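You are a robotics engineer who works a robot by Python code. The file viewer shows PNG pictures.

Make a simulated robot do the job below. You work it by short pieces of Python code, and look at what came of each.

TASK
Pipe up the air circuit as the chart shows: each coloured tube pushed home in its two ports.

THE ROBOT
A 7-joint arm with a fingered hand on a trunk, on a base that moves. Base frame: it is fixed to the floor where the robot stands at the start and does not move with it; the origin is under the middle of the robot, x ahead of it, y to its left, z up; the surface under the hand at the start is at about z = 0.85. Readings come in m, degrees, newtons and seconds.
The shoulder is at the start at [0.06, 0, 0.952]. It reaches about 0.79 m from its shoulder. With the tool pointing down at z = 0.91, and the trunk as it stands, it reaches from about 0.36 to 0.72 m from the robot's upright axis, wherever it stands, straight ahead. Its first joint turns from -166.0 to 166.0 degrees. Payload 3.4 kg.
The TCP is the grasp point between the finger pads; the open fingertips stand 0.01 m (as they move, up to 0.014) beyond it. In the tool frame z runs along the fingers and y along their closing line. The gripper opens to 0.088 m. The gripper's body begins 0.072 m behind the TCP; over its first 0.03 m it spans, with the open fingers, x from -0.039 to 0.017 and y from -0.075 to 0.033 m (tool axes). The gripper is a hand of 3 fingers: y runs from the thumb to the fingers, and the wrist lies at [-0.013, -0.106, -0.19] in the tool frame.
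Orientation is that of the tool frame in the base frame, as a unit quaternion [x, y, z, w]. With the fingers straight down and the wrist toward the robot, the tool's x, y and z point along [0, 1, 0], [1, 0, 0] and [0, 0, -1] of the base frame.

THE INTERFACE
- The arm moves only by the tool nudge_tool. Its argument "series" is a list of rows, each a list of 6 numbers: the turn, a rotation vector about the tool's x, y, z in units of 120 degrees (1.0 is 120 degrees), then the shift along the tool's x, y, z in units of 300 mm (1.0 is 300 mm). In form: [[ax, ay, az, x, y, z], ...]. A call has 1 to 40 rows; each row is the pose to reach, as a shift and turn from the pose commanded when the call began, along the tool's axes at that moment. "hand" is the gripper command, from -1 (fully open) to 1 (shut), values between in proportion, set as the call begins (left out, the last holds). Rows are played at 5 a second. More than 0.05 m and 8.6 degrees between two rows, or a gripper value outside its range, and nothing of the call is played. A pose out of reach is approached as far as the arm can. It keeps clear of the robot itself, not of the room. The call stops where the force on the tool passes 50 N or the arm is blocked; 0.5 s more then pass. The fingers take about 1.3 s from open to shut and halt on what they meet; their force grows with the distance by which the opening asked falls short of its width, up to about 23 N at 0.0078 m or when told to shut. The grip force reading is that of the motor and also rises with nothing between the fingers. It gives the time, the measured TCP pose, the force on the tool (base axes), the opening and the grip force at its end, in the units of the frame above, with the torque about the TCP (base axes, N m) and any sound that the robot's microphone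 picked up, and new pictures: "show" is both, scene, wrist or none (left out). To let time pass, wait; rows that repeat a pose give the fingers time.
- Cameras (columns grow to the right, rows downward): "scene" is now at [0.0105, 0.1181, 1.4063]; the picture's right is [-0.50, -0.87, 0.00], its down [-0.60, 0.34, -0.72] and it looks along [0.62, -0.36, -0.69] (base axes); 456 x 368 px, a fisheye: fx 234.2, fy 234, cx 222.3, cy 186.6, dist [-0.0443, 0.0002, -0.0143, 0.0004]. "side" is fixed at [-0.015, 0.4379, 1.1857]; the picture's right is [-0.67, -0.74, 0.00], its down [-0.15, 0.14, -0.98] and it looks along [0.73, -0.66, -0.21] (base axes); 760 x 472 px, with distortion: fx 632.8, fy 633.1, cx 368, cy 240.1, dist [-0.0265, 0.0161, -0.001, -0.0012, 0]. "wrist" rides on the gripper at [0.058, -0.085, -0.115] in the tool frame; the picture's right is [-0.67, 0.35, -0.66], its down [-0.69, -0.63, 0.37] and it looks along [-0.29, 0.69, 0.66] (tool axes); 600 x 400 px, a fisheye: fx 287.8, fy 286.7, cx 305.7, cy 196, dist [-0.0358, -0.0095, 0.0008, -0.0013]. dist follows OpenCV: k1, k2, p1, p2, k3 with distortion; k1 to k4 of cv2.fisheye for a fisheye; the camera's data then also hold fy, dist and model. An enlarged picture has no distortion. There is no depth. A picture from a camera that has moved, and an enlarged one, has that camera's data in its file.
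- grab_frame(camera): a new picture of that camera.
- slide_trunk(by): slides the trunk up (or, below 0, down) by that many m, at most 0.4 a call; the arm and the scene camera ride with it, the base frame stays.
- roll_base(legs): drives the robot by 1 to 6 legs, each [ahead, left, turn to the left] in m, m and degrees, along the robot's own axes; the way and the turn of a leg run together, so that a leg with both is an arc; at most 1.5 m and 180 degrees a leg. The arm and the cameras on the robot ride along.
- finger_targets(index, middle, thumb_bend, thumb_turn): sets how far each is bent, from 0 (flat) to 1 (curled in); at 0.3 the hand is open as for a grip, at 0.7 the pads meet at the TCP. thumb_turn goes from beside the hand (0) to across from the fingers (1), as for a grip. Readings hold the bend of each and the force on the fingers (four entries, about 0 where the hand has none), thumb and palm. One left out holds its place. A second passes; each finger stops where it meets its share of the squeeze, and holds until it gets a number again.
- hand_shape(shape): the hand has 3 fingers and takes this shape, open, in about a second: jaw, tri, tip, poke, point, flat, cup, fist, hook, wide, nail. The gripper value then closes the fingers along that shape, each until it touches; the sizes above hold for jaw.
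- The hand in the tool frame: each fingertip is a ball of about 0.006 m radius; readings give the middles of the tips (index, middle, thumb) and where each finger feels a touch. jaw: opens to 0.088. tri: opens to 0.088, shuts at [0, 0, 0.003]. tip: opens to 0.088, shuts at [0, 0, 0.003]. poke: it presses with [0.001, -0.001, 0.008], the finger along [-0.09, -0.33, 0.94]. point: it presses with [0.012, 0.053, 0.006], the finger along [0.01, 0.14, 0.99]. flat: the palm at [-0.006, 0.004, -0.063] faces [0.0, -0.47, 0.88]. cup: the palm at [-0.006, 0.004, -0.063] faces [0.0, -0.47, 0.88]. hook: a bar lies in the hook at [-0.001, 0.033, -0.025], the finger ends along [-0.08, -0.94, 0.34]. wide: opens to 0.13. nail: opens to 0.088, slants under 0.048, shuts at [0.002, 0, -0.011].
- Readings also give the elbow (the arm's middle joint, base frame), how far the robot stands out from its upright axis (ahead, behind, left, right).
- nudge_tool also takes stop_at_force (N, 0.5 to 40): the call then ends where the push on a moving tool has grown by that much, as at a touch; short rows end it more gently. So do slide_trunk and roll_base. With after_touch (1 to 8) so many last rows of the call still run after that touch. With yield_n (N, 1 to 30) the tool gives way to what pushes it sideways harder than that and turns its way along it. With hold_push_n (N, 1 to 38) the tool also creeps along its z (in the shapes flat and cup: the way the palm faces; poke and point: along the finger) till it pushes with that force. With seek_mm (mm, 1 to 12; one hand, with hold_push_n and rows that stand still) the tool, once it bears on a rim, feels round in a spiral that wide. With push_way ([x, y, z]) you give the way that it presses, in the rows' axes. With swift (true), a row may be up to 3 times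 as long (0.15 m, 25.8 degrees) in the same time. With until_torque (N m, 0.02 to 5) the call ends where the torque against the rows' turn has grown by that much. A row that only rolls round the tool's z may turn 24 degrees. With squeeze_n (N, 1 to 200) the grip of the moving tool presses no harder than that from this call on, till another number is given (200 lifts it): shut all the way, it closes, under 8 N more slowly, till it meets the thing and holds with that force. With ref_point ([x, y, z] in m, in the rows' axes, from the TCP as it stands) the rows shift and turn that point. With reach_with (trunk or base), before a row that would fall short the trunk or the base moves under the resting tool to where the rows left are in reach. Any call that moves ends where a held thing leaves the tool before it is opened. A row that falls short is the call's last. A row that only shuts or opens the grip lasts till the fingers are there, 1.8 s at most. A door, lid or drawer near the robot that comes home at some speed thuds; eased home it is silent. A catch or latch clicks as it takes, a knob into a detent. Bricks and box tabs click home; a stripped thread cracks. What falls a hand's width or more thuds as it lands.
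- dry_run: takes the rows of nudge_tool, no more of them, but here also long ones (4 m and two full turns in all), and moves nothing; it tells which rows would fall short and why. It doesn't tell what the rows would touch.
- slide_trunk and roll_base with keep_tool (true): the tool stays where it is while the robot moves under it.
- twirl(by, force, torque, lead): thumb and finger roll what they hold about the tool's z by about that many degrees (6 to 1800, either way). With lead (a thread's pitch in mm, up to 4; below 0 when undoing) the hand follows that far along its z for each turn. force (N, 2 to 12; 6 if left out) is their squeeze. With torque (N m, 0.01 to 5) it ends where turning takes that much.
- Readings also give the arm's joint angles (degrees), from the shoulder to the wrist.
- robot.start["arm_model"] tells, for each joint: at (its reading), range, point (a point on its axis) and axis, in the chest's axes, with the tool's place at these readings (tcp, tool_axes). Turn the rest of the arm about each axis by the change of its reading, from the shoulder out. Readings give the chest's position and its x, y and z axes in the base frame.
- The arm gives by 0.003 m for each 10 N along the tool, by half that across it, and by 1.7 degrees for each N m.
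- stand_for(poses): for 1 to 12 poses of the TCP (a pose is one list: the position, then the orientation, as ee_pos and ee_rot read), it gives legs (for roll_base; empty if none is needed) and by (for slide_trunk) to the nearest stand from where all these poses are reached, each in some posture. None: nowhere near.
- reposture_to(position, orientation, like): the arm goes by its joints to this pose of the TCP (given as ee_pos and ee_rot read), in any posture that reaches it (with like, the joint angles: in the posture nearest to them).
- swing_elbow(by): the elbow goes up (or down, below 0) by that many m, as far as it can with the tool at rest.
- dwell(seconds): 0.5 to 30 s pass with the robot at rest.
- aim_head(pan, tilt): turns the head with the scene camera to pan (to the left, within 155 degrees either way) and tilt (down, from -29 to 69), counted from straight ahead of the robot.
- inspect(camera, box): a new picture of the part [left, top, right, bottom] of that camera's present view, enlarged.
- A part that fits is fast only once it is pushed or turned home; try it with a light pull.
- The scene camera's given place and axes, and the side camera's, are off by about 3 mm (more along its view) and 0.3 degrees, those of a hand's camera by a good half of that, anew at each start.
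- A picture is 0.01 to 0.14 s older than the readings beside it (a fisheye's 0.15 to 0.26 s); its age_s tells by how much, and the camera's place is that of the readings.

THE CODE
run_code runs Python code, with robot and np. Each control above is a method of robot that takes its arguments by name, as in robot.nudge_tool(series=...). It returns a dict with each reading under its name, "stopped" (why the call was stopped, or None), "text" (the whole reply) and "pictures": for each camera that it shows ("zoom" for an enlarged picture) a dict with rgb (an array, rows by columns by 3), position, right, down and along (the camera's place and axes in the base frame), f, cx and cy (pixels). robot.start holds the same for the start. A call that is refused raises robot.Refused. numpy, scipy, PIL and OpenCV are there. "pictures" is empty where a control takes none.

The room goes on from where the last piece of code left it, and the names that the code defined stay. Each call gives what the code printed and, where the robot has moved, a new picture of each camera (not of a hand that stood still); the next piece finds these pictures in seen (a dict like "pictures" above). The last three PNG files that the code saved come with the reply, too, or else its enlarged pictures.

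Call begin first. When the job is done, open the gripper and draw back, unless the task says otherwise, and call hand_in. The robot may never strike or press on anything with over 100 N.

Request:
begin()

```text
The code runs in /workdir/runs/start0.
time: 0.0
ee_pos: [0.4528, 0.1079, 1.1459]
ee_rot: [0.707, 0.707, -0.001, 0.0]
contact_force: [0.0, 0.6, -0.1]
moment: [0.0, -0.04, -0.01]
grip_width: 0.0874
grip_force: 0.0
shape: jaw
bend: [0.3, 0.3, 0.3, 0.97]
finger forces: [0.0, 0.0, 0.1, 0.1, 0.0, 0.1]
fingertips: [[0.0051, 0.0488, 0.0023], [-0.0096, 0.0504, 0.0028], [-0.0003, -0.05, 0.0007]]
joint angles: [-12.8, -4.4, 4.9, 77.9, -10.8, 71.2, 18.0]
elbow: [0.0718, 0.0066, 1.2135]
trunk travel left (down, up): [-0.425, 0.165]
robot x, y, heading: [-0.0008, -0.0039, 0.1]
stands out: [0.516, 0.245, 0.24, 0.236]
chest position: [-0.0005, -0.0, 0.952]
chest axes: [[1.0, 0.0, 0.0005], [0.0, 1.0, -0.0007], [-0.0005, 0.0007, 1.0]]
head pan, tilt: [-29.8, 44.0]
at 0 s; pictures: scene, wrist, side
```

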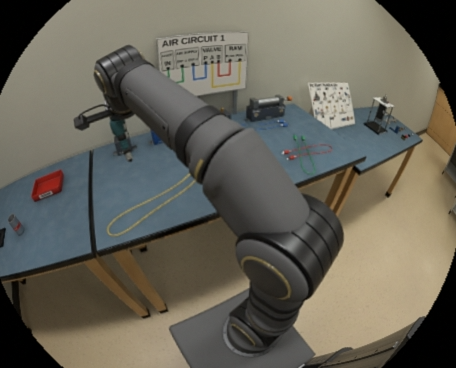

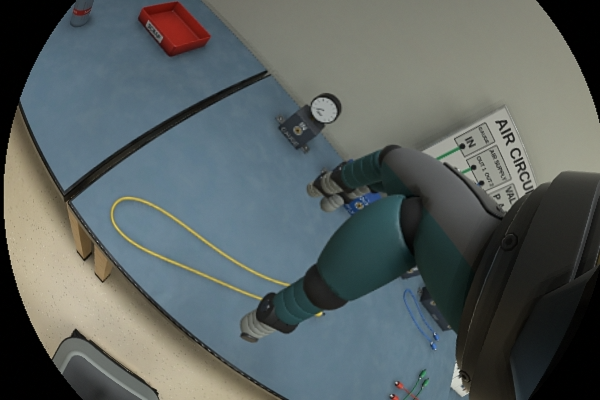

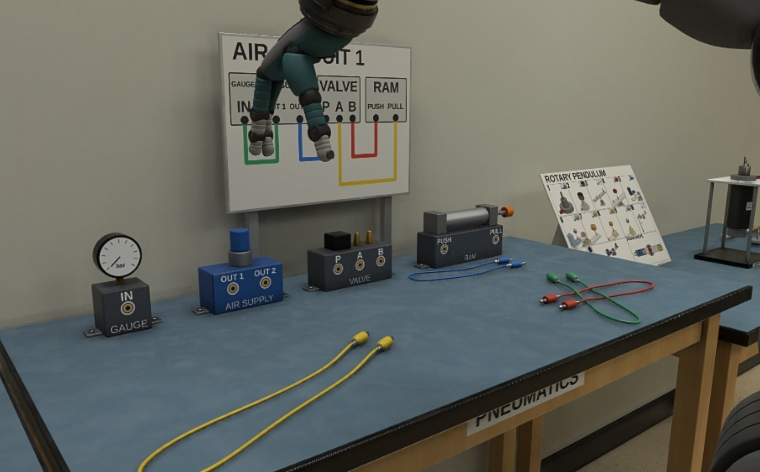

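```python
from PIL import Image
print(robot.start.keys())
print(robot.start['arm_model'])
for k,v in robot.start['pictures'].items(): print(k,{a:b for a,b in v.items() if a!='rgb'})
def save(p,n): Image.fromarray(p['rgb']).save(n)
r=robot.inspect(camera='scene',box=[150,25,260,105]); save(r['pictures']['zoom'],'a.png')
print({a:b for a,b in r['pictures']['zoom'].items() if a!='rgb'}, r['pictures']['zoom']['rgb'].shape)
r=robot.inspect(camera='side',box=[290,190,530,310]); save(r['pictures']['zoom'],'b.png')
r=robot.inspect(camera='side',box=[480,240,680,340]); save(r['pictures']['zoom'],'c.png')
```

```text
dict_keys(['stopped', 'text', 'time', 'ee_pos', 'ee_rot', 'contact_force', 'moment', 'grip_width', 'grip_force', 'shape', 'bend', 'finger forces', 'fingertips', 'joint angles', 'elbow', 'trunk travel left (down, up)', 'robot x, y, heading', 'stands out', 'chest position', 'chest axes', 'head pan, tilt', 'pictures', 'arm_model'])
{'at': [-12.76, -4.42, 4.92, 77.91, -10.8, 71.17, 18.02], 'range': [[-164.0, 164.0], [-84.0, 118.0], [-147.0, 147.0], [2.0, 147.0], [-164.0, 164.0], [-115.0, 115.0], [-172.0, 172.0]], 'point': [[0.0604, -0.0005, -0.1532], [0.0605, -0.0006, 0.0003], [0.0547, -0.002, 0.0782], [0.0736, 0.0052, 0.2626], [0.1551, 0.0315, 0.3236], [0.3479, 0.0933, 0.3835], [0.39, 0.0933, 0.3276]], 'axis': [[-0.0005, 0.0007, -1.0], [-0.2209, 0.9753, 0.0008], [-0.0746, -0.0177, 0.9971], [-0.3035, 0.9528, -0.0058], [0.9132, 0.2926, 0.2836], [-0.2472, 0.9511, -0.1854], [0.6015, 0.0005, -0.7989]], 'slides': [False, False, False, False, False, False, False], 'tcp': [0.4538, 0.1061, 0.1937], 'tool_axes': [[-0.0001, 1.0, 0.0006], [1.0, 0.0001, -0.0004], [-0.0004, 0.0006, -1.0]]}
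scene {'position': array([0.0105, 0.1181, 1.4063]), 'right': array([-4.969e-01, -8.678e-01,  3.000e-04]), 'down': array([-0.6022,  0.3446, -0.7201]), 'along': array([ 0.6248, -0.358 , -0.6939]), 'f': 234.2, 'cx': 222.3, 'cy': 186.6, 'fy': 234.0, 'dist': array([-0.0443,  0.0002, -0.0143,  0.0004]), 'model': 'fisheye', 'age_s': 0.2}
wrist {'position': array([0.367 , 0.164 , 1.2605]), 'right': array([ 0.3489, -0.6701,  0.6552]), 'down': array([-0.6298, -0.6853, -0.3655]), 'along': array([ 0.6939, -0.2853, -0.6611]), 'f': 287.8, 'cx': 305.7, 'cy': 196.0, 'fy': 286.7, 'dist': array([-0.0358, -0.0095,  0.0008, -0.0013]), 'model': 'fisheye', 'age_s': 0.179}
side {'position': array([-0.015 ,  0.4379,  1.1857]), 'right': array([-0.6697, -0.7427,  0.    ]), 'down': array([-0.1534,  0.1383, -0.9784]), 'along': array([ 0.7266, -0.6552, -0.2066]), 'f': 632.8, 'cx': 368.0, 'cy': 240.1, 'fy': 633.1, 'dist': array([-0.0265,  0.0161, -0.001 , -0.0012,  0.    ]), 'model': 'radial', 'age_s': 0.098}
{'position': array([0.0105, 0.1181, 1.4063]), 'right': array([-4.969e-01, -8.678e-01,  3.000e-04]), 'down': array([-0.6022,  0.3446, -0.7201]), 'along': array([ 0.6248, -0.358 , -0.6939]), 'f': 752.7, 'cx': 303.8, 'cy': 705.5, 'age_s': 0.2} (456, 456, 3)
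at 0 s; pictures: a.png, b.png, c.png
```

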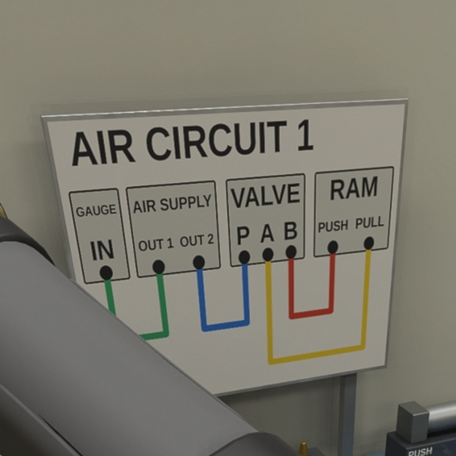

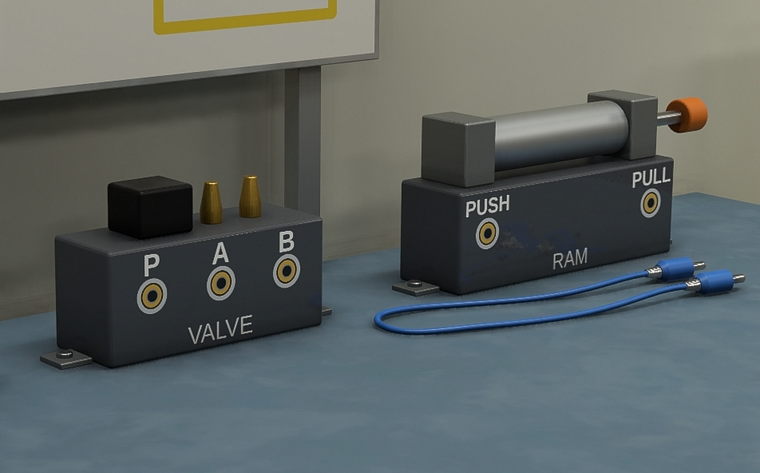

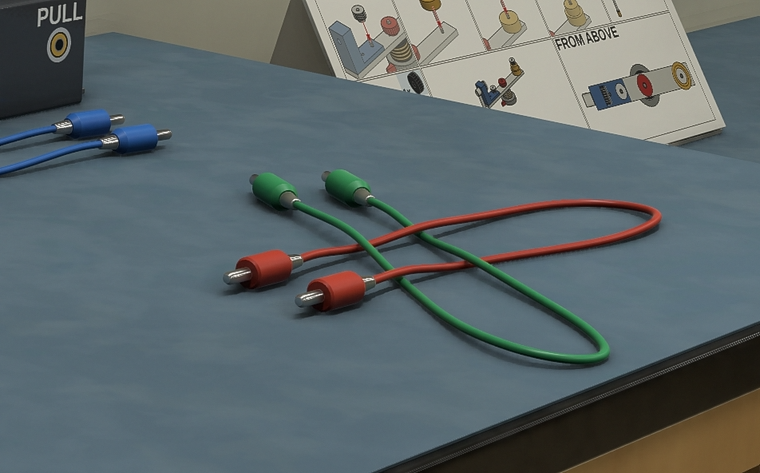

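```python
import cv2
from scipy.spatial.transform import Rotation as Rot
from scipy.optimize import least_squares
np.set_printoptions(precision=4,suppress=True)
def ray(p,u,v):
    fy=p.get('fy',p['f'])
    K=np.array([[p['f'],0,p['cx']],[0,fy,p['cy']],[0,0,1.]])
    pt=np.array([[[u,v]]],float)
    if p.get('model')=='fisheye': x,y=cv2.fisheye.undistortPoints(pt,K,np.array(p['dist'],float))[0,0]
    elif p.get('model')=='radial': x,y=cv2.undistortPoints(pt,K,np.array(p['dist'],float))[0,0]
    else: x,y=(u-p['cx'])/p['f'],(v-p['cy'])/fy
    d=x*np.array(p['right'])+y*np.array(p['down'])+np.array(p['along'])
    return np.array(p['position'],float),d/np.linalg.norm(d)
def proj(p,X):
    X=np.atleast_2d(np.array(X,float))-p['position']
    c=np.stack([X@p['right'],X@p['down'],X@p['along']],1)
    fy=p.get('fy',p['f'])
    K=np.array([[p['f'],0,p['cx']],[0,fy,p['cy']],[0,0,1.]])
    if p.get('model')=='fisheye': o=cv2.fisheye.projectPoints(c[None],np.zeros(3),np.zeros(3),K,np.array(p['dist'],float))[0][0]
    elif p.get('model')=='radial': o=cv2.projectPoints(c,np.zeros(3),np.zeros(3),K,np.array(p['dist'],float))[0][:,0]
    else: o=np.stack([c[:,0]/c[:,2]*p['f']+p['cx'],c[:,1]/c[:,2]*fy+p['cy']],1)
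    return o if len(o)>1 else o[0]
def onz(p,u,v,z):
    o,d=ray(p,u,v); return o+d*(z-o[2])/d[2]
def tri(rays):
    A=np.zeros((3,3));b=np.zeros(3)
    for o,d in rays:
        M=np.eye(3)-np.outer(d,d);A+=M;b+=M@o
    X=np.linalg.solve(A,b)
    return X,[round(1000*np.linalg.norm(np.cross(X-o,d)),2) for o,d in rays]
Z={}
def zoom(cam,box,name):
    r=robot.inspect(camera=cam,box=[int(round(b)) for b in box]); p=r['pictures']['zoom']; Z[name]=p; save(p,name+'.png'); return p
zoom('side',[70,215,310,350],'s1')
zoom('side',[310,310,430,380],'s2')
zoom('side',[290,215,410,300],'s3')
S0=robot.start['pictures']['side']
for n,uv in dict(y1=(361,338),y2=(386,343),b1=(503,261),b2=(516,264),r1=(550,299),r2=(569,305),g1=(552,278),g2=(572,277),c1=(750,288),c0=(0,340),c3=(330,472)).items(): print(n,onz(S0,*uv,0.857))
```

```text
y1 [ 0.637  -0.1364  0.857 ]
y2 [ 0.5983 -0.1496  0.857 ]
b1 [ 0.7804 -0.6753  0.857 ]
b2 [ 0.7455 -0.6738  0.857 ]
r1 [ 0.5574 -0.507   0.857 ]
r2 [ 0.5167 -0.5008  0.857 ]
g1 [ 0.6314 -0.6315  0.857 ]
g2 [ 0.6088 -0.6673  0.857 ]
c1 [ 0.3426 -0.8427  0.857 ]
c0 [0.9773 0.2576 0.857 ]
c3 [0.3972 0.1132 0.857 ]
at 0 s; pictures: s1.png, s2.png, s3.png
```

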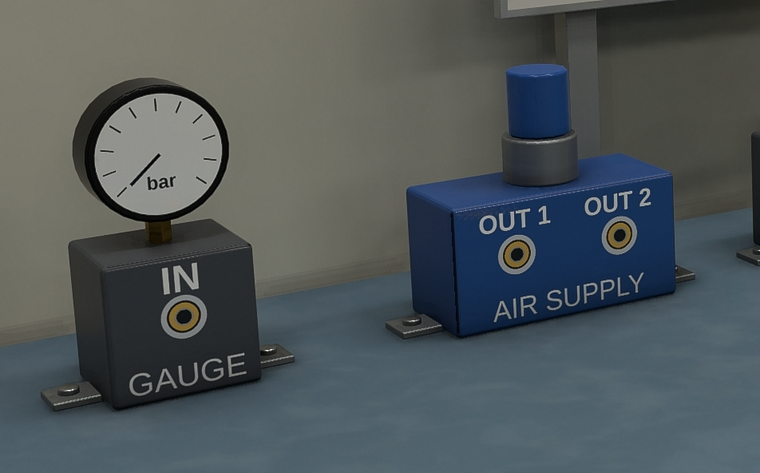

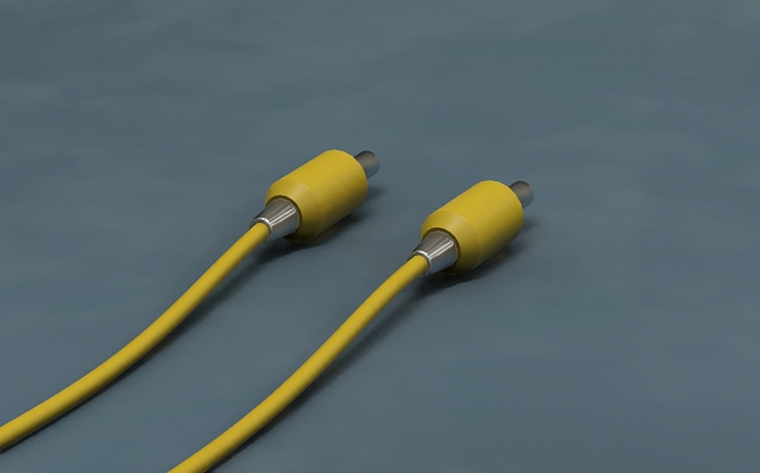

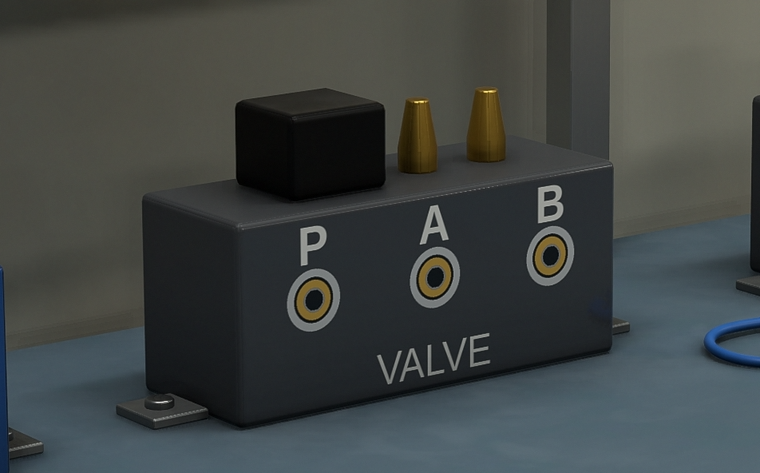

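```python
zoom('wrist',[260,90,360,160],'w1')
zoom('scene',[235,85,345,185],'sc1')
zoom('wrist',[370,280,470,400],'w2')
```

```text
at 0 s; pictures: w1.png, sc1.png, w2.png
```

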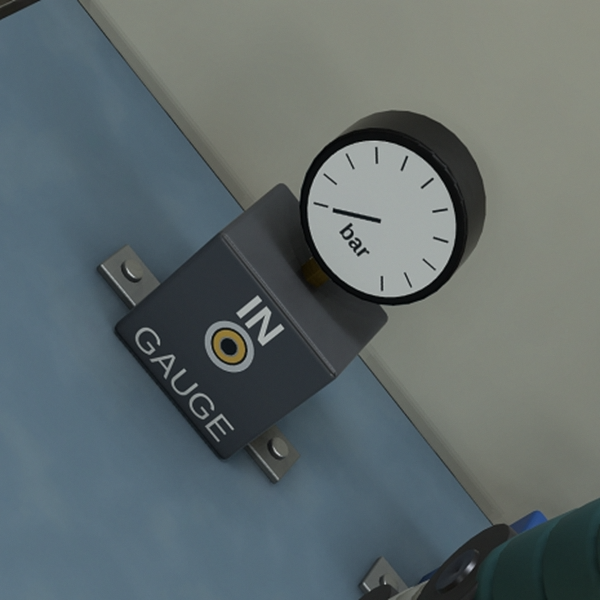

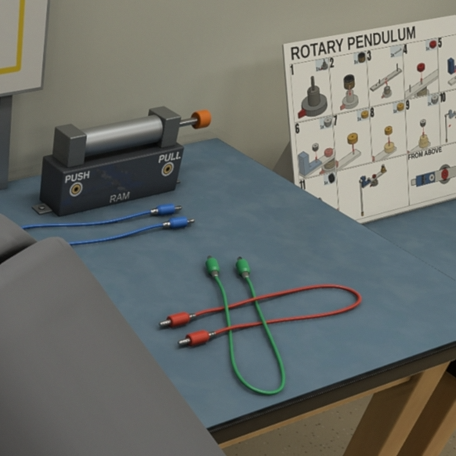

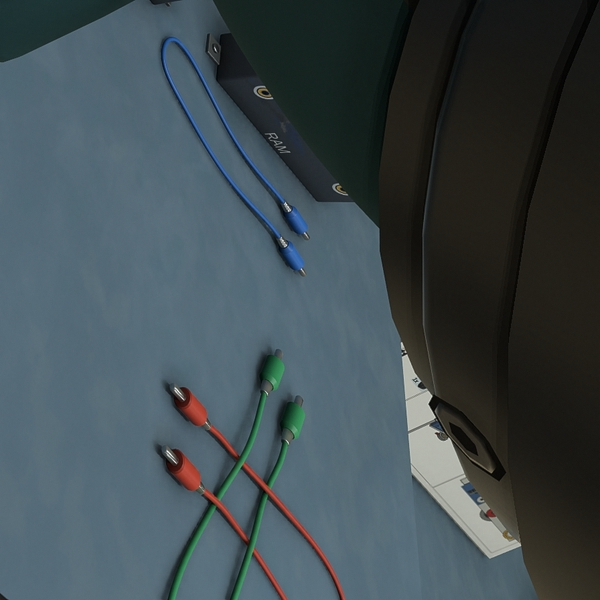

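```python
zoom('side',[290,190,530,310],'s4'); zoom('side',[480,240,680,340],'s5')
def T(*obs): return tri([ray(Z[n],u,v) for n,u,v in obs])
print('IN',T(('w1',229,346),('s1',183.5,317)))
print('gauge corner',T(('w1',113,329),('s1',115,409)),T(('w1',224,461),('s1',261,379)))
print('PUSH',T(('sc1',76,189),('s4',486.5,233.5),('w2',264,91)))
print('PULL',T(('sc1',168,170),('s4',650,202.5)))
print('r1',T(('sc1',179,319),('s5',265,269),('w2',191,408)))
print('r2',T(('sc1',198,338),('s5',338,291),('w2',184,471)))
print('g1',T(('sc1',213,266),('s5',272,189),('w2',273,371)))
print('g2',T(('sc1',243,266),('s5',346,186),('w2',293,418)))
print('b1',T(('sc1',166,210),('s5',88,123),('w2',297,222)))
print('b2',T(('sc1',178,223),('s5',135,138),('w2',293,258)))
for n,uv in dict(a=(115,409),b=(261,379),c=(459,337),d=(675,293)).items(): print(n,onz(Z['s1'],*uv,0.85))
for n,uv in dict(a=(106,368),b=(321,324),c=(461,296),d=(671,253)).items(): print(n,onz(Z['s4'],*uv,0.85))
```

```text
IN (array([0.8884, 0.0996, 0.8908]), [np.float64(3.99), np.float64(3.99)])
gauge corner (array([0.8913, 0.1334, 0.8527]), [np.float64(4.18), np.float64(4.18)]) (array([0.8853, 0.0657, 0.8529]), [np.float64(4.18), np.float64(4.18)])
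PUSH (array([ 0.8315, -0.5433,  0.8926]), [np.float64(3.48), np.float64(4.08), np.float64(4.29)])
PULL (array([ 0.8209, -0.7055,  0.8924]), [np.float64(3.76), np.float64(3.76)])
r1 (array([ 0.5454, -0.492 ,  0.8618]), [np.float64(2.68), np.float64(2.53), np.float64(2.82)])
r2 (array([ 0.5059, -0.4867,  0.8618]), [np.float64(2.15), np.float64(2.09), np.float64(2.27)])
g1 (array([ 0.6148, -0.6104,  0.8628]), [np.float64(3.17), np.float64(3.65), np.float64(2.97)])
g2 (array([ 0.5938, -0.6438,  0.8628]), [np.float64(2.91), np.float64(2.78), np.float64(3.52)])
b1 (array([ 0.7608, -0.6561,  0.864 ]), [np.float64(3.08), np.float64(4.28), np.float64(2.81)])
b2 (array([ 0.7217, -0.6447,  0.8647]), [np.float64(2.81), np.float64(3.7), np.float64(2.66)])
a [0.9059 0.1323 0.85  ]
b [0.8997 0.0639 0.85  ]
c [ 0.8923 -0.0399  0.85  ]
d [ 0.8802 -0.1675  0.85  ]
a [ 0.8768 -0.2553  0.85  ]
b [ 0.8623 -0.4167  0.85  ]
c [ 0.8503 -0.5354  0.85  ]
d [ 0.8316 -0.7425  0.85  ]
at 0 s; pictures: s4.png, s5.png
```

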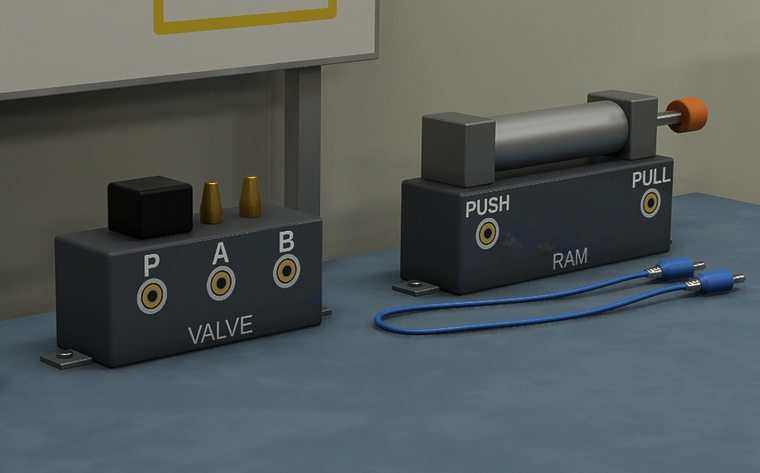

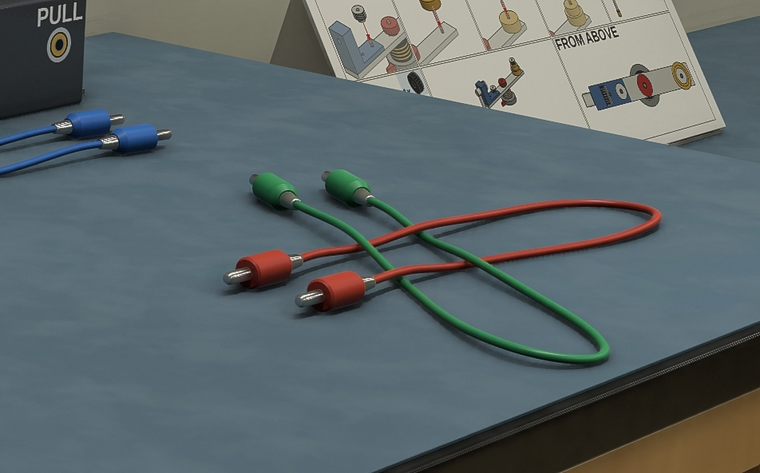

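```python
ims=[]
for pan,tilt in [(-90,60),(40,65),(-150,55),(110,60)]:
    r=robot.aim_head(pan=pan,tilt=tilt); ims.append(r['pictures']['scene']['rgb'])
Image.fromarray(np.vstack([np.hstack(ims[:2]),np.hstack(ims[2:])])).save('look.png')
zoom('side',[560,275,630,315],'s6')
robot.aim_head(pan=-30,tilt=44)
```

```text
at 14 s; pictures: scene, wrist, side, look.png, s6.png
```

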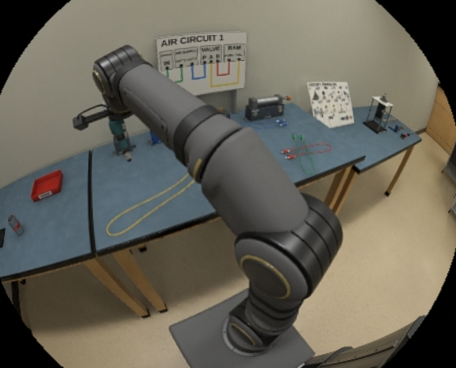

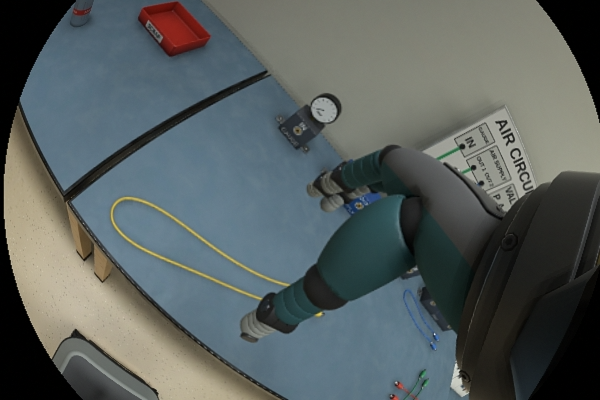

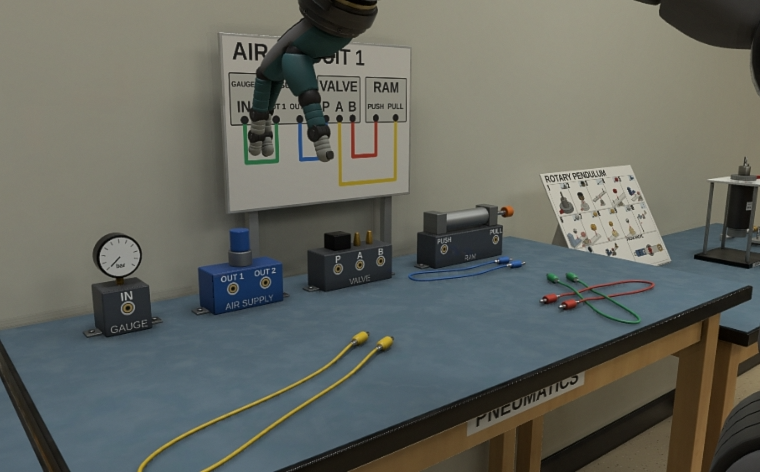

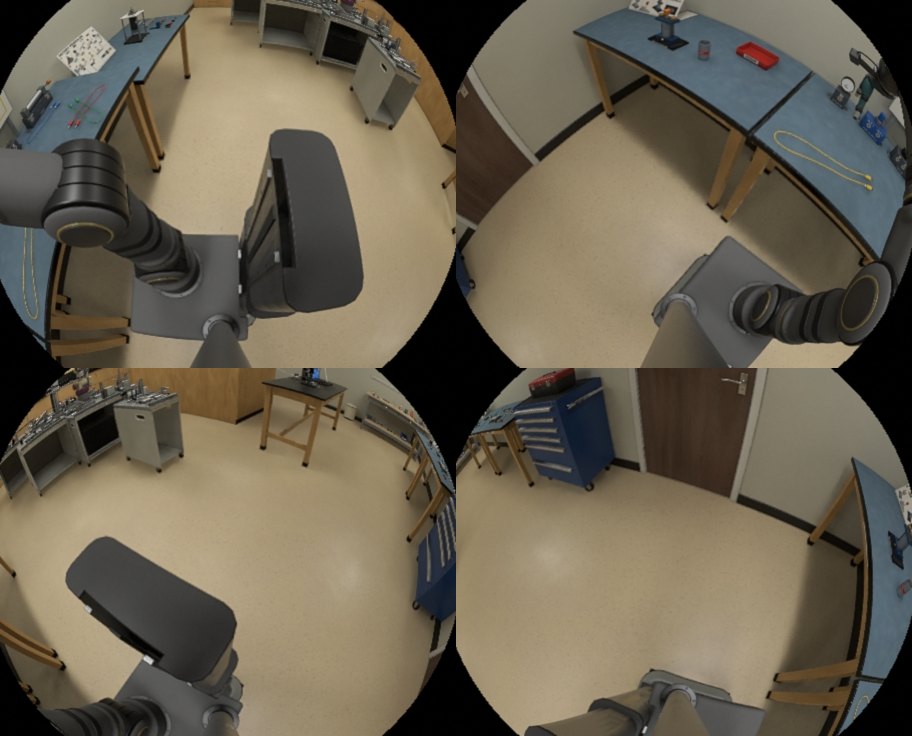

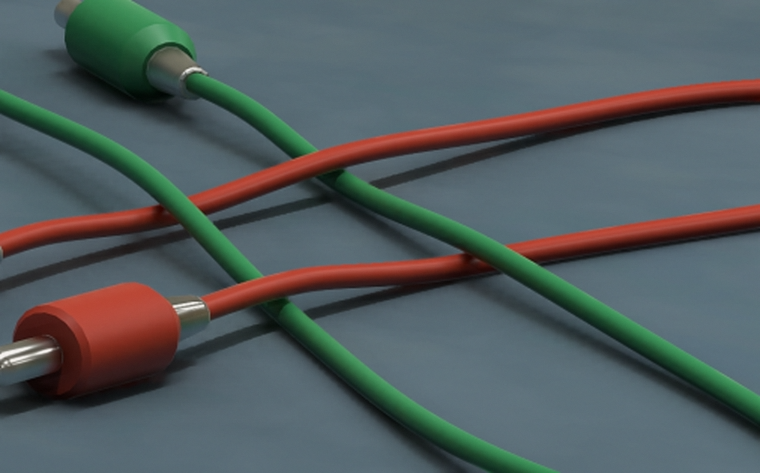

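```python
r=robot.aim_head(pan=-20,tilt=69); p=r['pictures']['scene']; Z['h']=p
Image.fromarray(p['rgb']).resize((1368,1104),Image.LANCZOS).save('h.png')
print(p['position'])
for z in (0.6,0.65,0.7,0.75,0.8): print(z,proj(p,[0.06,0,z])*3)
for uv in [(750,287),(718,298),(550,365),(290,470)]: print(onz(S0,*uv,0.853))
```

```text
[-0.0082  0.1397  1.3759]
0.6 [763.1443 718.869 ]
0.65 [769.488 711.986]
0.7 [776.7063 704.1112]
0.75 [784.9886 695.019 ]
0.8 [794.5816 684.4117]
[ 0.3492 -0.8658  0.853 ]
[ 0.3641 -0.7455  0.853 ]
[ 0.4026 -0.2618  0.853 ]
[0.4299 0.135  0.853 ]
at 15 s; pictures: scene, wrist, side, h.png
```

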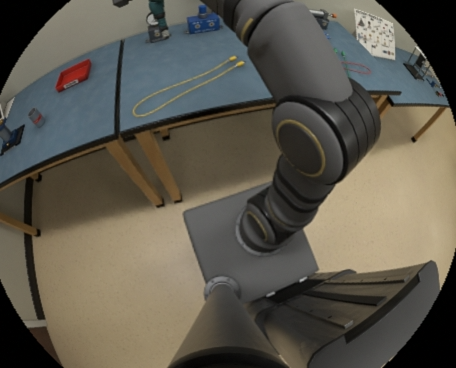

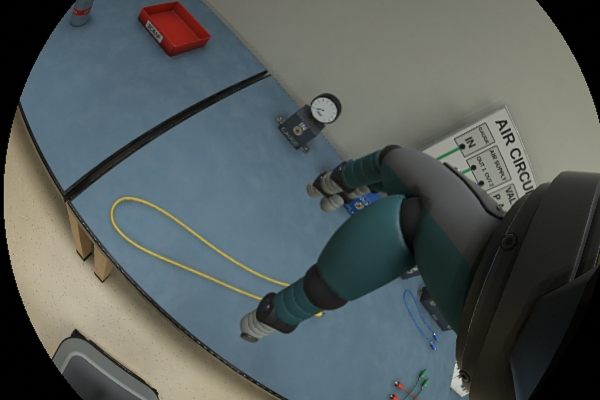

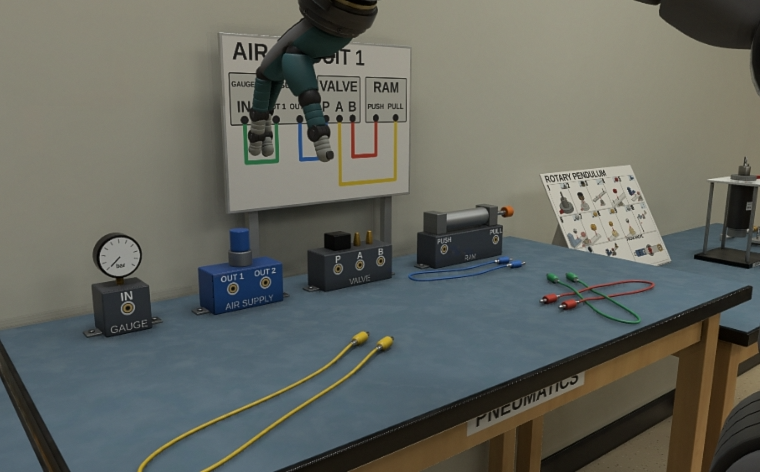

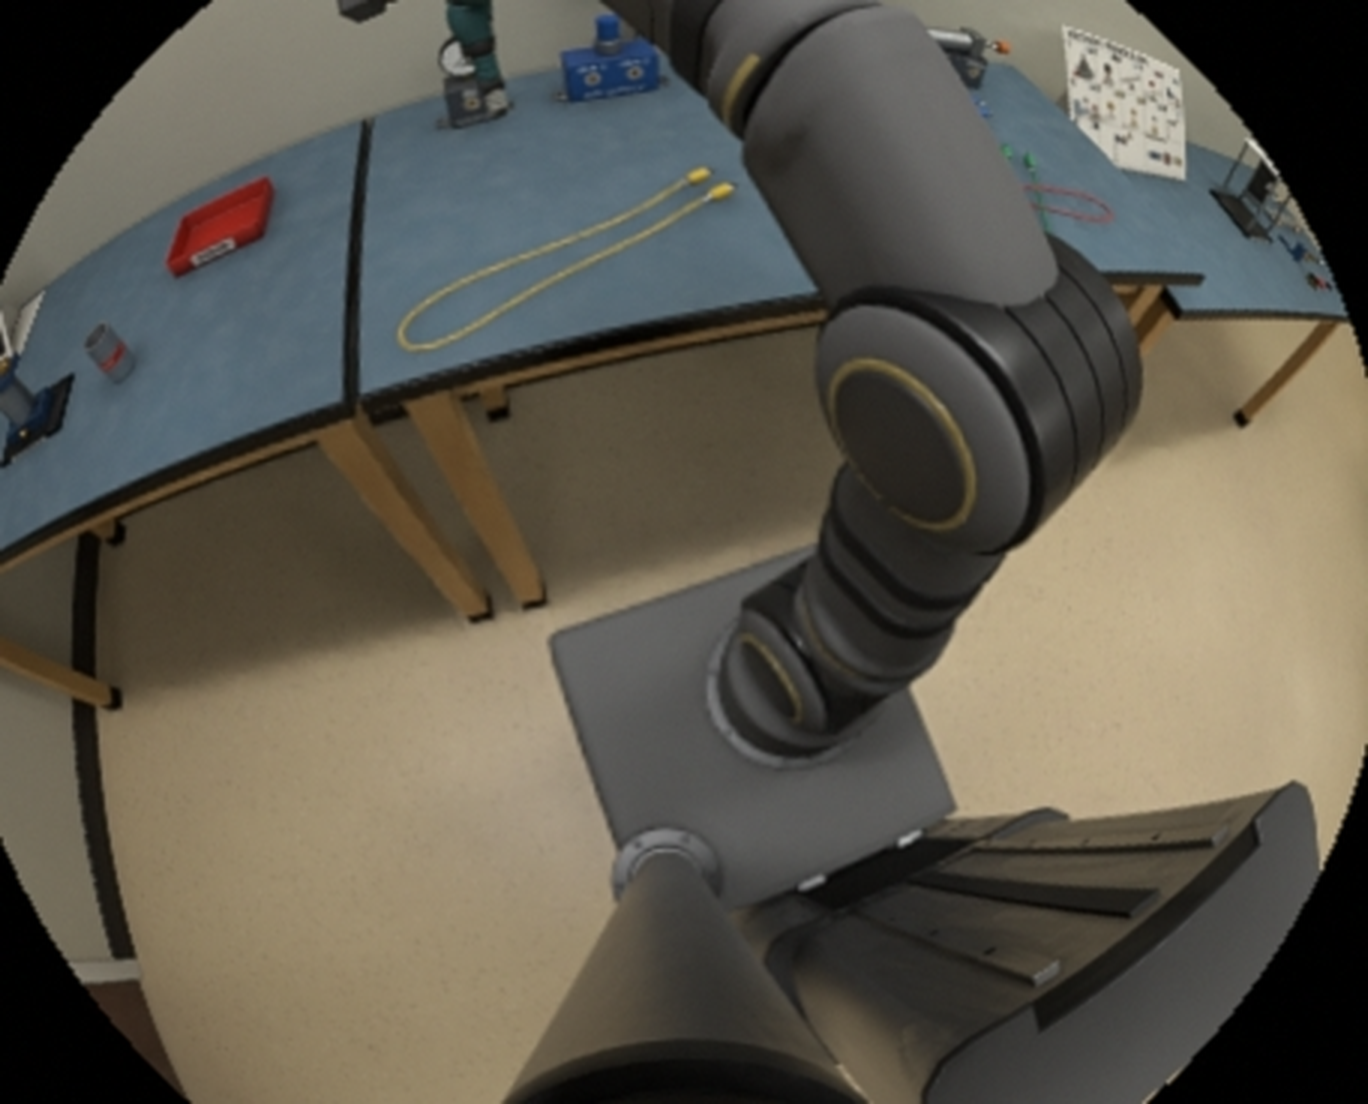

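```python
for z in (0.6,0.65,0.7): print(z,onz(Z['h'],552/3,637/3,z),onz(Z['h'],955/3,808/3,z),onz(Z['h'],707/3,690/3,z),onz(Z['h'],665/3,870/3,z))
print(onz(Z['h'],535/3,605/3,0),onz(Z['h'],360/3,402/3,0.853),onz(Z['h'],1200/3,275/3,0.853))
AM=robot.start['arm_model']
Q0=np.array(AM['at']);PT=np.array(AM['point']);AX=np.array(AM['axis']);AX/=np.linalg.norm(AX,axis=1)[:,None];RG=np.array(AM['range'])
TA=np.array(AM['tool_axes']).T
def fk(q,full=False):
    R=np.eye(3);t=np.zeros(3);pts=[]
    for i in range(7):
        pts.append(R@PT[i]+t)
        Ri=Rot.from_rotvec(AX[i]*np.radians(q[i]-Q0[i])).as_matrix()
        t=R@(PT[i]-Ri@PT[i])+t;R=R@Ri
    p=R@np.array(AM['tcp'])+t
    return (p,R@TA,np.array(pts)) if full else (p,R@TA)
print(fk([0,0,0,0,0,0,0],True))
print(robot.start['text'])
```

```text
0.6 [0.2317 0.1926 0.6   ] [-0.1288 -0.1721  0.6   ] [0.1135 0.047  0.6   ] [-0.0614  0.161   0.6   ]
0.65 [0.2163 0.1892 0.65  ] [-0.121 -0.152  0.65 ] [0.1056 0.0529 0.65  ] [-0.058   0.1596  0.65  ]
0.7 [0.2008 0.1858 0.7   ] [-0.1132 -0.1319  0.7   ] [0.0978 0.0589 0.7   ] [-0.0546  0.1582  0.7   ]
[0.4952 0.2471 0.    ] [0.4416 0.2939 0.853 ] [ 0.342  -0.8519  0.853 ]
(array([0.0905, 0.0115, 0.7866]), array([[ 0.0001, -0.7984,  0.6022],
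       [ 1.    , -0.0004, -0.0006],
       [ 0.0007,  0.6022,  0.7984]]), array([[ 0.0604, -0.0005, -0.1532],
       [ 0.0605, -0.0006,  0.0003],
       [ 0.0606, -0.0007,  0.0784],
       [ 0.0949, -0.0008,  0.2607],
       [ 0.0608, -0.0009,  0.3602],
       [ 0.0608, -0.001 ,  0.5713],
       [ 0.0609, -0.0011,  0.6413]]))
time: 0.0
ee_pos: [0.4528, 0.1079, 1.1459]
ee_rot: [0.707, 0.707, -0.001, 0.0]
contact_force: [0.0, 0.6, -0.1]
moment: [0.0, -0.04, -0.01]
grip_width: 0.0874
grip_force: 0.0
shape: jaw
bend: [0.3, 0.3, 0.3, 0.97]
finger forces: [0.0, 0.0, 0.1, 0.1, 0.0, 0.1]
fingertips: [[0.0051, 0.0488, 0.0023], [-0.0096, 0.0504, 0.0028], [-0.0003, -0.05, 0.0007]]
joint angles: [-12.8, -4.4, 4.9, 77.9, -10.8, 71.2, 18.0]
elbow: [0.0718, 0.0066, 1.2135]
trunk travel left (down, up): [-0.425, 0.165]
robot x, y, heading: [-0.0008, -0.0039, 0.1]
stands out: [0.516, 0.245, 0.24, 0.236]
chest position: [-0.0005, -0.0, 0.952]
chest axes: [[1.0, 0.0, 0.0005], [0.0, 1.0, -0.0007], [-0.0005, 0.0007, 1.0]]
head pan, tilt: [-29.8, 44.0]
at 15 s; pictures: none, as the robot has not moved
```

```python
PSI=np.radians(-4.9); N=np.array([np.cos(PSI),np.sin(PSI),0]); Tt=np.array([-np.sin(PSI),np.cos(PSI),0]); UP=np.array([0,0,1.])
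def W(n,t,z): return n*N+t*Tt+z*UP
def tf(X): X=np.array(X); return np.stack([X@N,X@Tt,X[...,2]],-1)
st=dict(robot.start)
def upd(r):
    for k,v in r.items():
        if k!='pictures': st[k]=v
    return r
def pose(): return np.array(st['ee_pos'],float),Rot.from_quat(st['ee_rot']).as_matrix()
def brief(r=None):
    p,R=pose()
    print('ntz',tf(p),'F',np.round(tf(st['contact_force']),1),'w',st['grip_width'],'gf',st['grip_force'],'q',np.round(st['joint angles']),'stop',st['stopped'])
def ori(yaw,tilt=0,roll=0,opt='B'):
    # yaw: plug direction, degrees from port direction N; tilt: fingers lean toward the pin; roll about plug axis
    a=PSI+np.radians(yaw); d=np.array([np.cos(a),np.sin(a),0]); th=np.radians(tilt)
    z=-UP*np.cos(th)+d*np.sin(th); y=np.cross(UP,d)*(1 if opt=='B' else -1)
    R=np.stack([np.cross(y,z),y,z],1)
    return Rot.from_rotvec(d*np.radians(roll)).as_matrix()@R
def rows_to(wps,step=0.025,astep=6):
    p0,R0=pose(); rows=[]; pa,Ra=p0,R0
    for pb,Rb in wps:
        pb=pa if pb is None else np.array(pb,float); Rb=Ra if Rb is None else Rb
        rv=Rot.from_matrix(Ra.T@Rb).as_rotvec()
        k=max(1,int(np.ceil(max(np.linalg.norm(pb-pa)/step,np.degrees(np.linalg.norm(rv))/astep))))
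        for i in range(1,k+1):
            s=i/k; R=Ra@Rot.from_rotvec(rv*s).as_matrix(); p=pa+(pb-pa)*s
            rows.append(list(np.degrees(Rot.from_matrix(R0.T@R).as_rotvec())/120)+list(R0.T@(p-p0)/0.3))
        pa,Ra=pb,Rb
    return [[float(x) for x in r] for r in rows]
def move(p=None,R=None,step=0.025,astep=6,quiet=False,**kw):
    rows=rows_to([(p,R)],step,astep)
    if len(rows)>40: raise Exception('too many rows %d'%len(rows))
    r=upd(robot.nudge_tool(series=rows,**kw))
    if not quiet: brief()
    return r
def dry(*wps):
    rows=rows_to(wps,0.05,10); return robot.dry_run(series=rows[:40])['text']
def drive(n,t,hd=0,**kw):
    x,y,h=st['robot x, y, heading']; h=np.radians(h)
    d=W(n,t,0)[:2]-[x,y]
    leg=[float(d[0]*np.cos(h)+d[1]*np.sin(h)),float(-d[0]*np.sin(h)+d[1]*np.cos(h)),float(np.degrees(PSI-h)+hd)]
    legs=[[0,0,leg[2]]] if abs(leg[2])>0.7 else []
    if legs: h=PSI+np.radians(hd)
    legs.append([float(d[0]*np.cos(h)+d[1]*np.sin(h)),float(-d[0]*np.sin(h)+d[1]*np.cos(h)),0])
    r=upd(robot.roll_base(legs=legs,**kw)); x,y,h=st['robot x, y, heading']; print('base',tf([x,y,0])[:2],h,r['stopped']); return r
drive(0.08,-0.45); r=drive(0.205,-0.45); print(r['text'])
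upd(robot.aim_head(pan=-15,tilt=40));
```

```text
base [ 0.0839 -0.4337] -4.6 None
base [ 0.1992 -0.4507] -5.1 None
time: 19.9
ee_pos: [0.619, -0.3985, 1.1451]
ee_rot: [0.737, 0.676, 0.0, 0.002]
contact_force: [-1.2, 0.5, 0.0]
moment: [-0.02, -0.01, 0.01]
grip_width: 0.0875
grip_force: 0.1
shape: jaw
bend: [0.3, 0.3, 0.3, 0.97]
finger forces: [0.0, 0.0, 0.1, 0.0, 0.1, 0.0]
fingertips: [[0.0051, 0.0488, 0.0023], [-0.0096, 0.0504, 0.0028], [-0.0003, -0.05, 0.0007]]
joint angles: [-12.8, -4.5, 4.9, 78.0, -10.9, 71.1, 18.0]
elbow: [0.2316, -0.4661, 1.2146]
trunk travel left (down, up): [-0.425, 0.165]
robot x, y, heading: [0.16, -0.4661, -5.1]
stands out: [0.517, 0.276, 0.281, 0.27]
chest position: [0.1593, -0.4655, 0.9521]
chest axes: [[0.9964, -0.0849, 0.0003], [0.0849, 0.9964, -0.0006], [-0.0003, 0.0007, 1.0]]
head pan, tilt: [-20.1, 68.7]
at 21 s; pictures: scene, wrist, side
```

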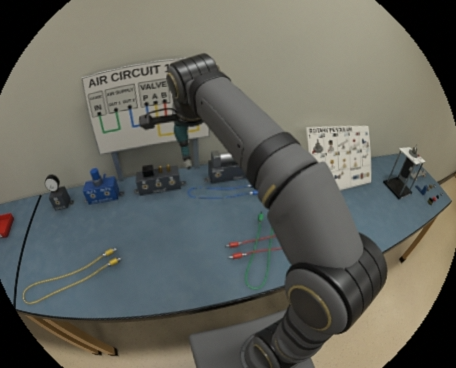

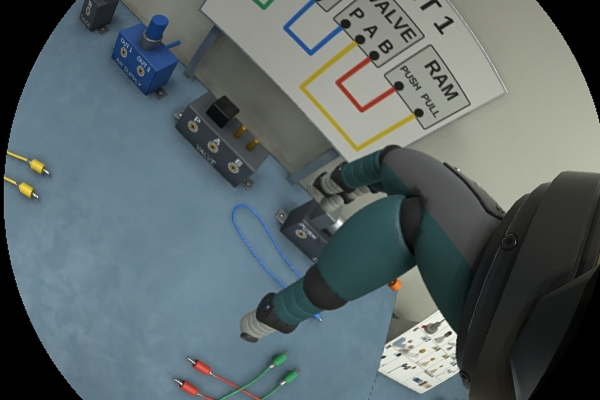

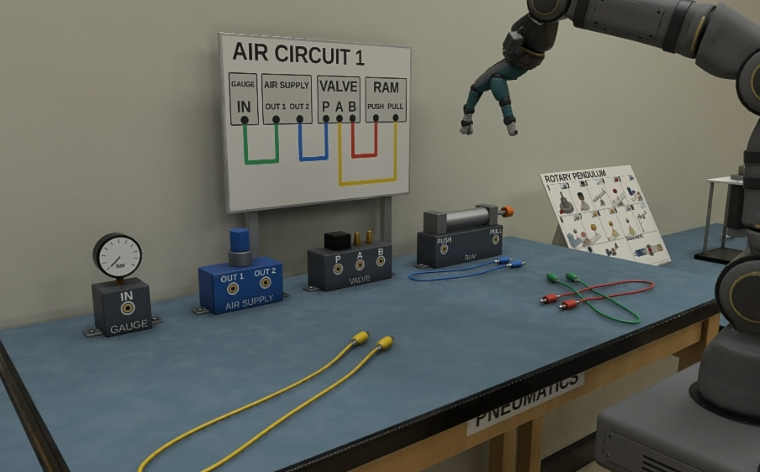

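```python
print(dry((W(0.76,-0.42,1.0),ori(0,20))))
def hv(w): return float(np.clip(1-2*w/0.088,-1,1))
move(W(0.74,-0.42,1.05),ori(0,20),hand=hv(0.032))
move(W(0.78,-0.47,0.96),ori(0,20)); print(st['fingertips'],st['trunk travel left (down, up)'],st['elbow'])
```

```text
every row is in reach
fingertips at the last pose, as now bent (base frame): [[0.723, -0.434, 0.996], [0.736, -0.434, 1.0], [0.719, -0.533, 0.999]]
ntz [ 0.7409 -0.4193  1.0502] F [-0.2  0.1 -0.4] w 0.0308 gf 0.0 q [   4.   22.   -9.   65.   44.   84. -110.] stop None
ntz [ 0.7795 -0.4698  0.9571] F [-0.2 -0.7  0.6] w 0.0308 gf 0.1 q [  10.   34.   -8.   65.   47.   80. -121.] stop None
[[0.0052, 0.021, 0.0035], [-0.0091, 0.0222, 0.0026], [-0.0002, -0.0226, 0.0038]] [-0.425, 0.165] [0.384, -0.521, 1.1503]
at 27 s; pictures: scene, wrist, side
```

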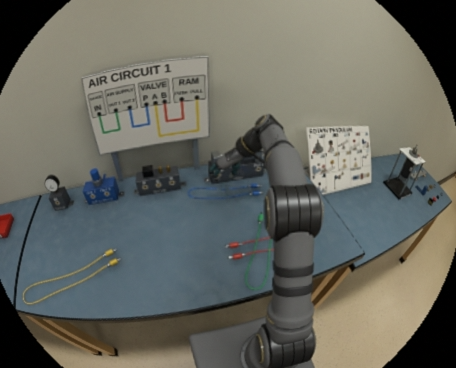

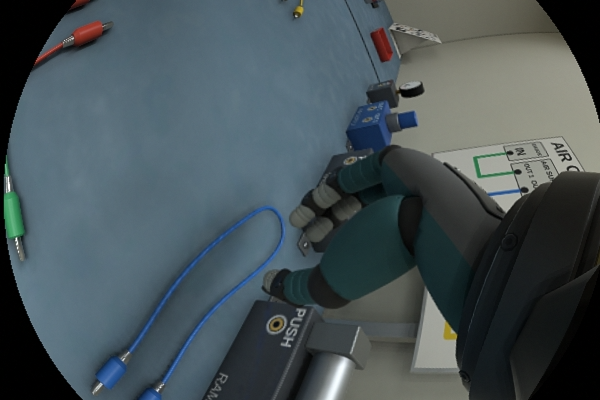

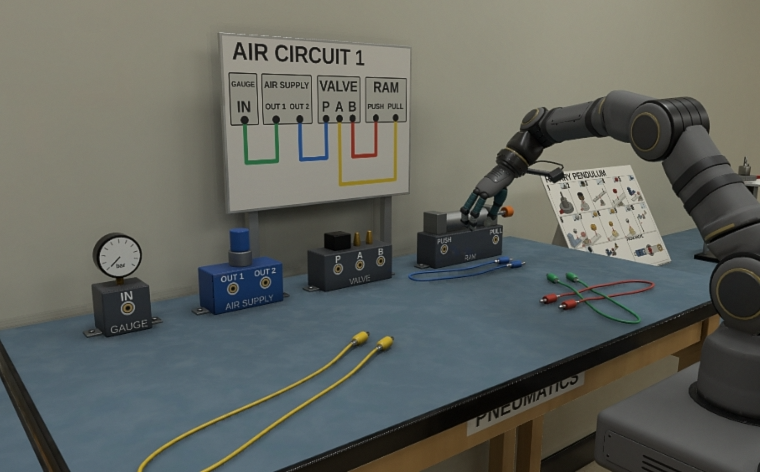

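```python
p,R=pose()
w=zoom('wrist',[230,170,380,320],'wz')
im=w['rgb'].copy()
for s in np.arange(-0.02,0.0401,0.005):
    u=proj(w,p+N*s); cv2.circle(im,(int(u[0]),int(u[1])),3,(255,255,0) if s<0.016 else (255,0,0),-1)
for f in st['fingertips']:
    u=proj(w,p+R@np.array(f)); cv2.circle(im,(int(u[0]),int(u[1])),4,(0,255,255),-1)
Image.fromarray(im).save('wz.png')
zoom('wrist',[80,335,180,400],'wb')
zoom('wrist',[245,295,305,355],'wp')
print(R.T@(w['position']-p),R.T@w['right'],R.T@w['down'],R.T@w['along'])
```

```text
[ 0.0571 -0.0858 -0.1146] [-0.6697  0.3478 -0.6561] [-0.6853 -0.6298  0.3657] [-0.286   0.6946  0.6601]
at 27 s; pictures: wz.png, wb.png, wp.png
```

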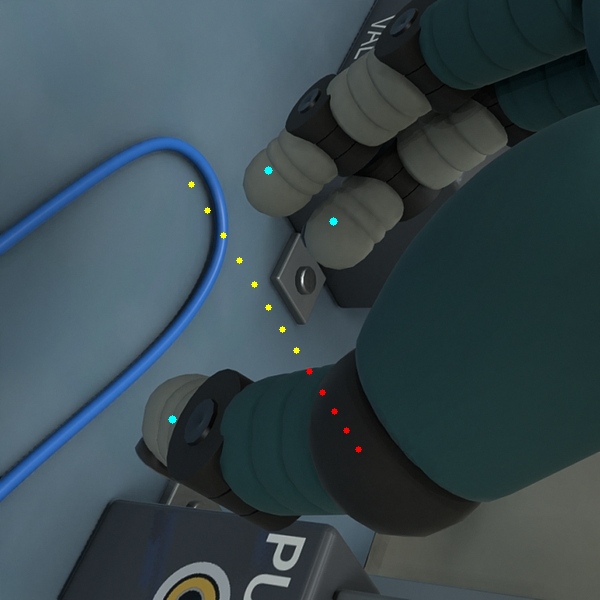

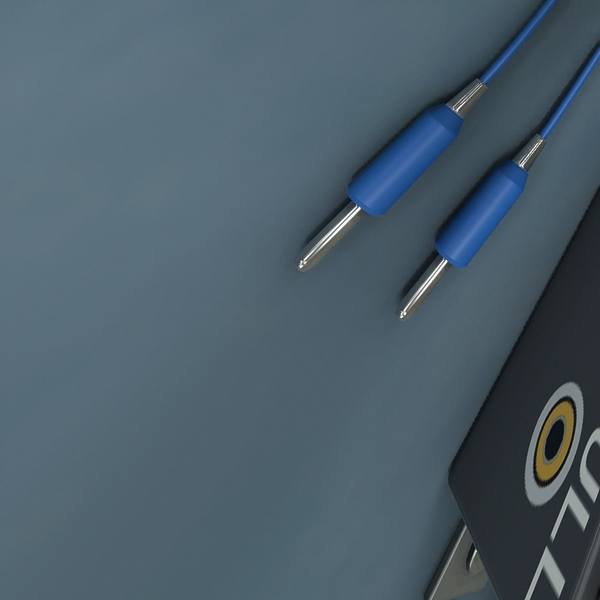

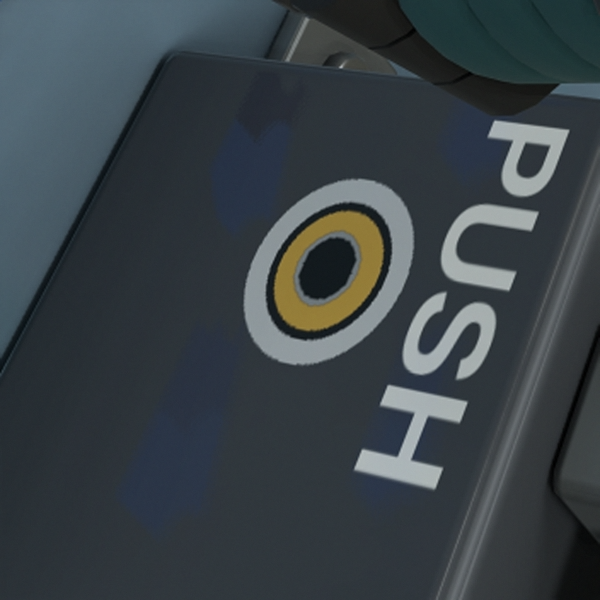

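```python
P=[onz(Z['wb'],*uv,0.861) for uv in [(300,268),(365,198),(440,122),(453,107),(482,83)]]
print(tf(np.array(P)), [np.linalg.norm(x-P[0]) for x in P])
P=[onz(Z['wb'],*uv,0.861) for uv in [(402,318),(451,251),(513,174),(522,163),(541,138)]]
print(tf(np.array(P)), [np.linalg.norm(x-P[0]) for x in P])
def find_port(p,guess=None,dbg=False):
    im=p['rgb']; hsv=cv2.cvtColor(im,cv2.COLOR_RGB2HSV)
    m=((hsv[...,0]>12)&(hsv[...,0]<34)&(hsv[...,1]>95)&(hsv[...,2]>55)).astype(np.uint8)
    cs,h=cv2.findContours(m,cv2.RETR_CCOMP,cv2.CHAIN_APPROX_NONE); out=[]
    for i,c in enumerate(cs):
        if h[0][i][3]==-1 and h[0][i][2]!=-1 and len(c)>25:
            e=cv2.fitEllipse(c); a=np.pi*e[1][0]*e[1][1]/4
            hole=max(cv2.contourArea(cs[j]) for j in range(len(cs)) if h[0][j][3]==i)
            if abs(cv2.contourArea(c)/a-1)<0.05 and 0.15<hole/a<0.6: out.append(e)
    if not out: return None
    if guess is None: guess=np.array(im.shape[1::-1])/2
    return min(out,key=lambda e:np.linalg.norm(np.array(e[0])-guess))
PORT={'IN':W(0.877,0.175,0.891),'PUSH':W(0.877,-0.470,0.892),'PULL':W(0.877,-0.633,0.892)}
def onn(p,u,v,n):
    o,d=ray(p,u,v); return o+d*(n-o@N)/(d@N)
for k,(im,uv) in dict(OUT1=('s1',(517,255)),OUT2=('s1',(619,236)),P=('s4',(152,296)),A=('s4',(220.5,284)),B=('s4',(286.5,271)),IN=('s1',(183.5,317)),PUSH=('s4',(486.5,233.5)),PULL=('s4',(650,202.5))).items():
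    X=onn(Z[im],*uv,0.877); print(k,tf(X)); 
    if k not in PORT: PORT[k]=X
print(find_port(Z['wp']), tf(onn(Z['wp'],*find_port(Z['wp'])[0],0.877)))
```

```text
[[ 0.7809 -0.6129  0.861 ]
 [ 0.7822 -0.5983  0.861 ]
 [ 0.7854 -0.5783  0.861 ]
 [ 0.7856 -0.5739  0.861 ]
 [ 0.7886 -0.5654  0.861 ]] [np.float64(0.0), np.float64(0.01458605641578667), np.float64(0.03484111174566935), np.float64(0.039269811229471444), np.float64(0.048111878699704395)]
[[ 0.8192 -0.6195  0.861 ]
 [ 0.8204 -0.6049  0.861 ]
 [ 0.8244 -0.5839  0.861 ]
 [ 0.8251 -0.5804  0.861 ]
 [ 0.8261 -0.5722  0.861 ]] [np.float64(0.0), np.float64(0.014687322867245335), np.float64(0.03601736486585137), np.float64(0.03954961895916128), np.float64(0.04784613213475265)]
OUT1 [0.877  0.0089 0.8933]
OUT2 [ 0.877  -0.0506  0.8934]
P [ 0.877  -0.2001  0.8941]
A [ 0.877  -0.2495  0.8938]
B [ 0.877  -0.2995  0.8943]
IN [0.877  0.1787 0.893 ]
PUSH [ 0.877  -0.4675  0.8948]
PULL [ 0.877  -0.6265  0.8955]
((328.3203430175781, 270.434326171875), (92.9459457397461, 133.4801788330078), 37.603782653808594) [ 0.877  -0.4751  0.8909]
at 27 s; pictures: none, as the robot has not moved
```

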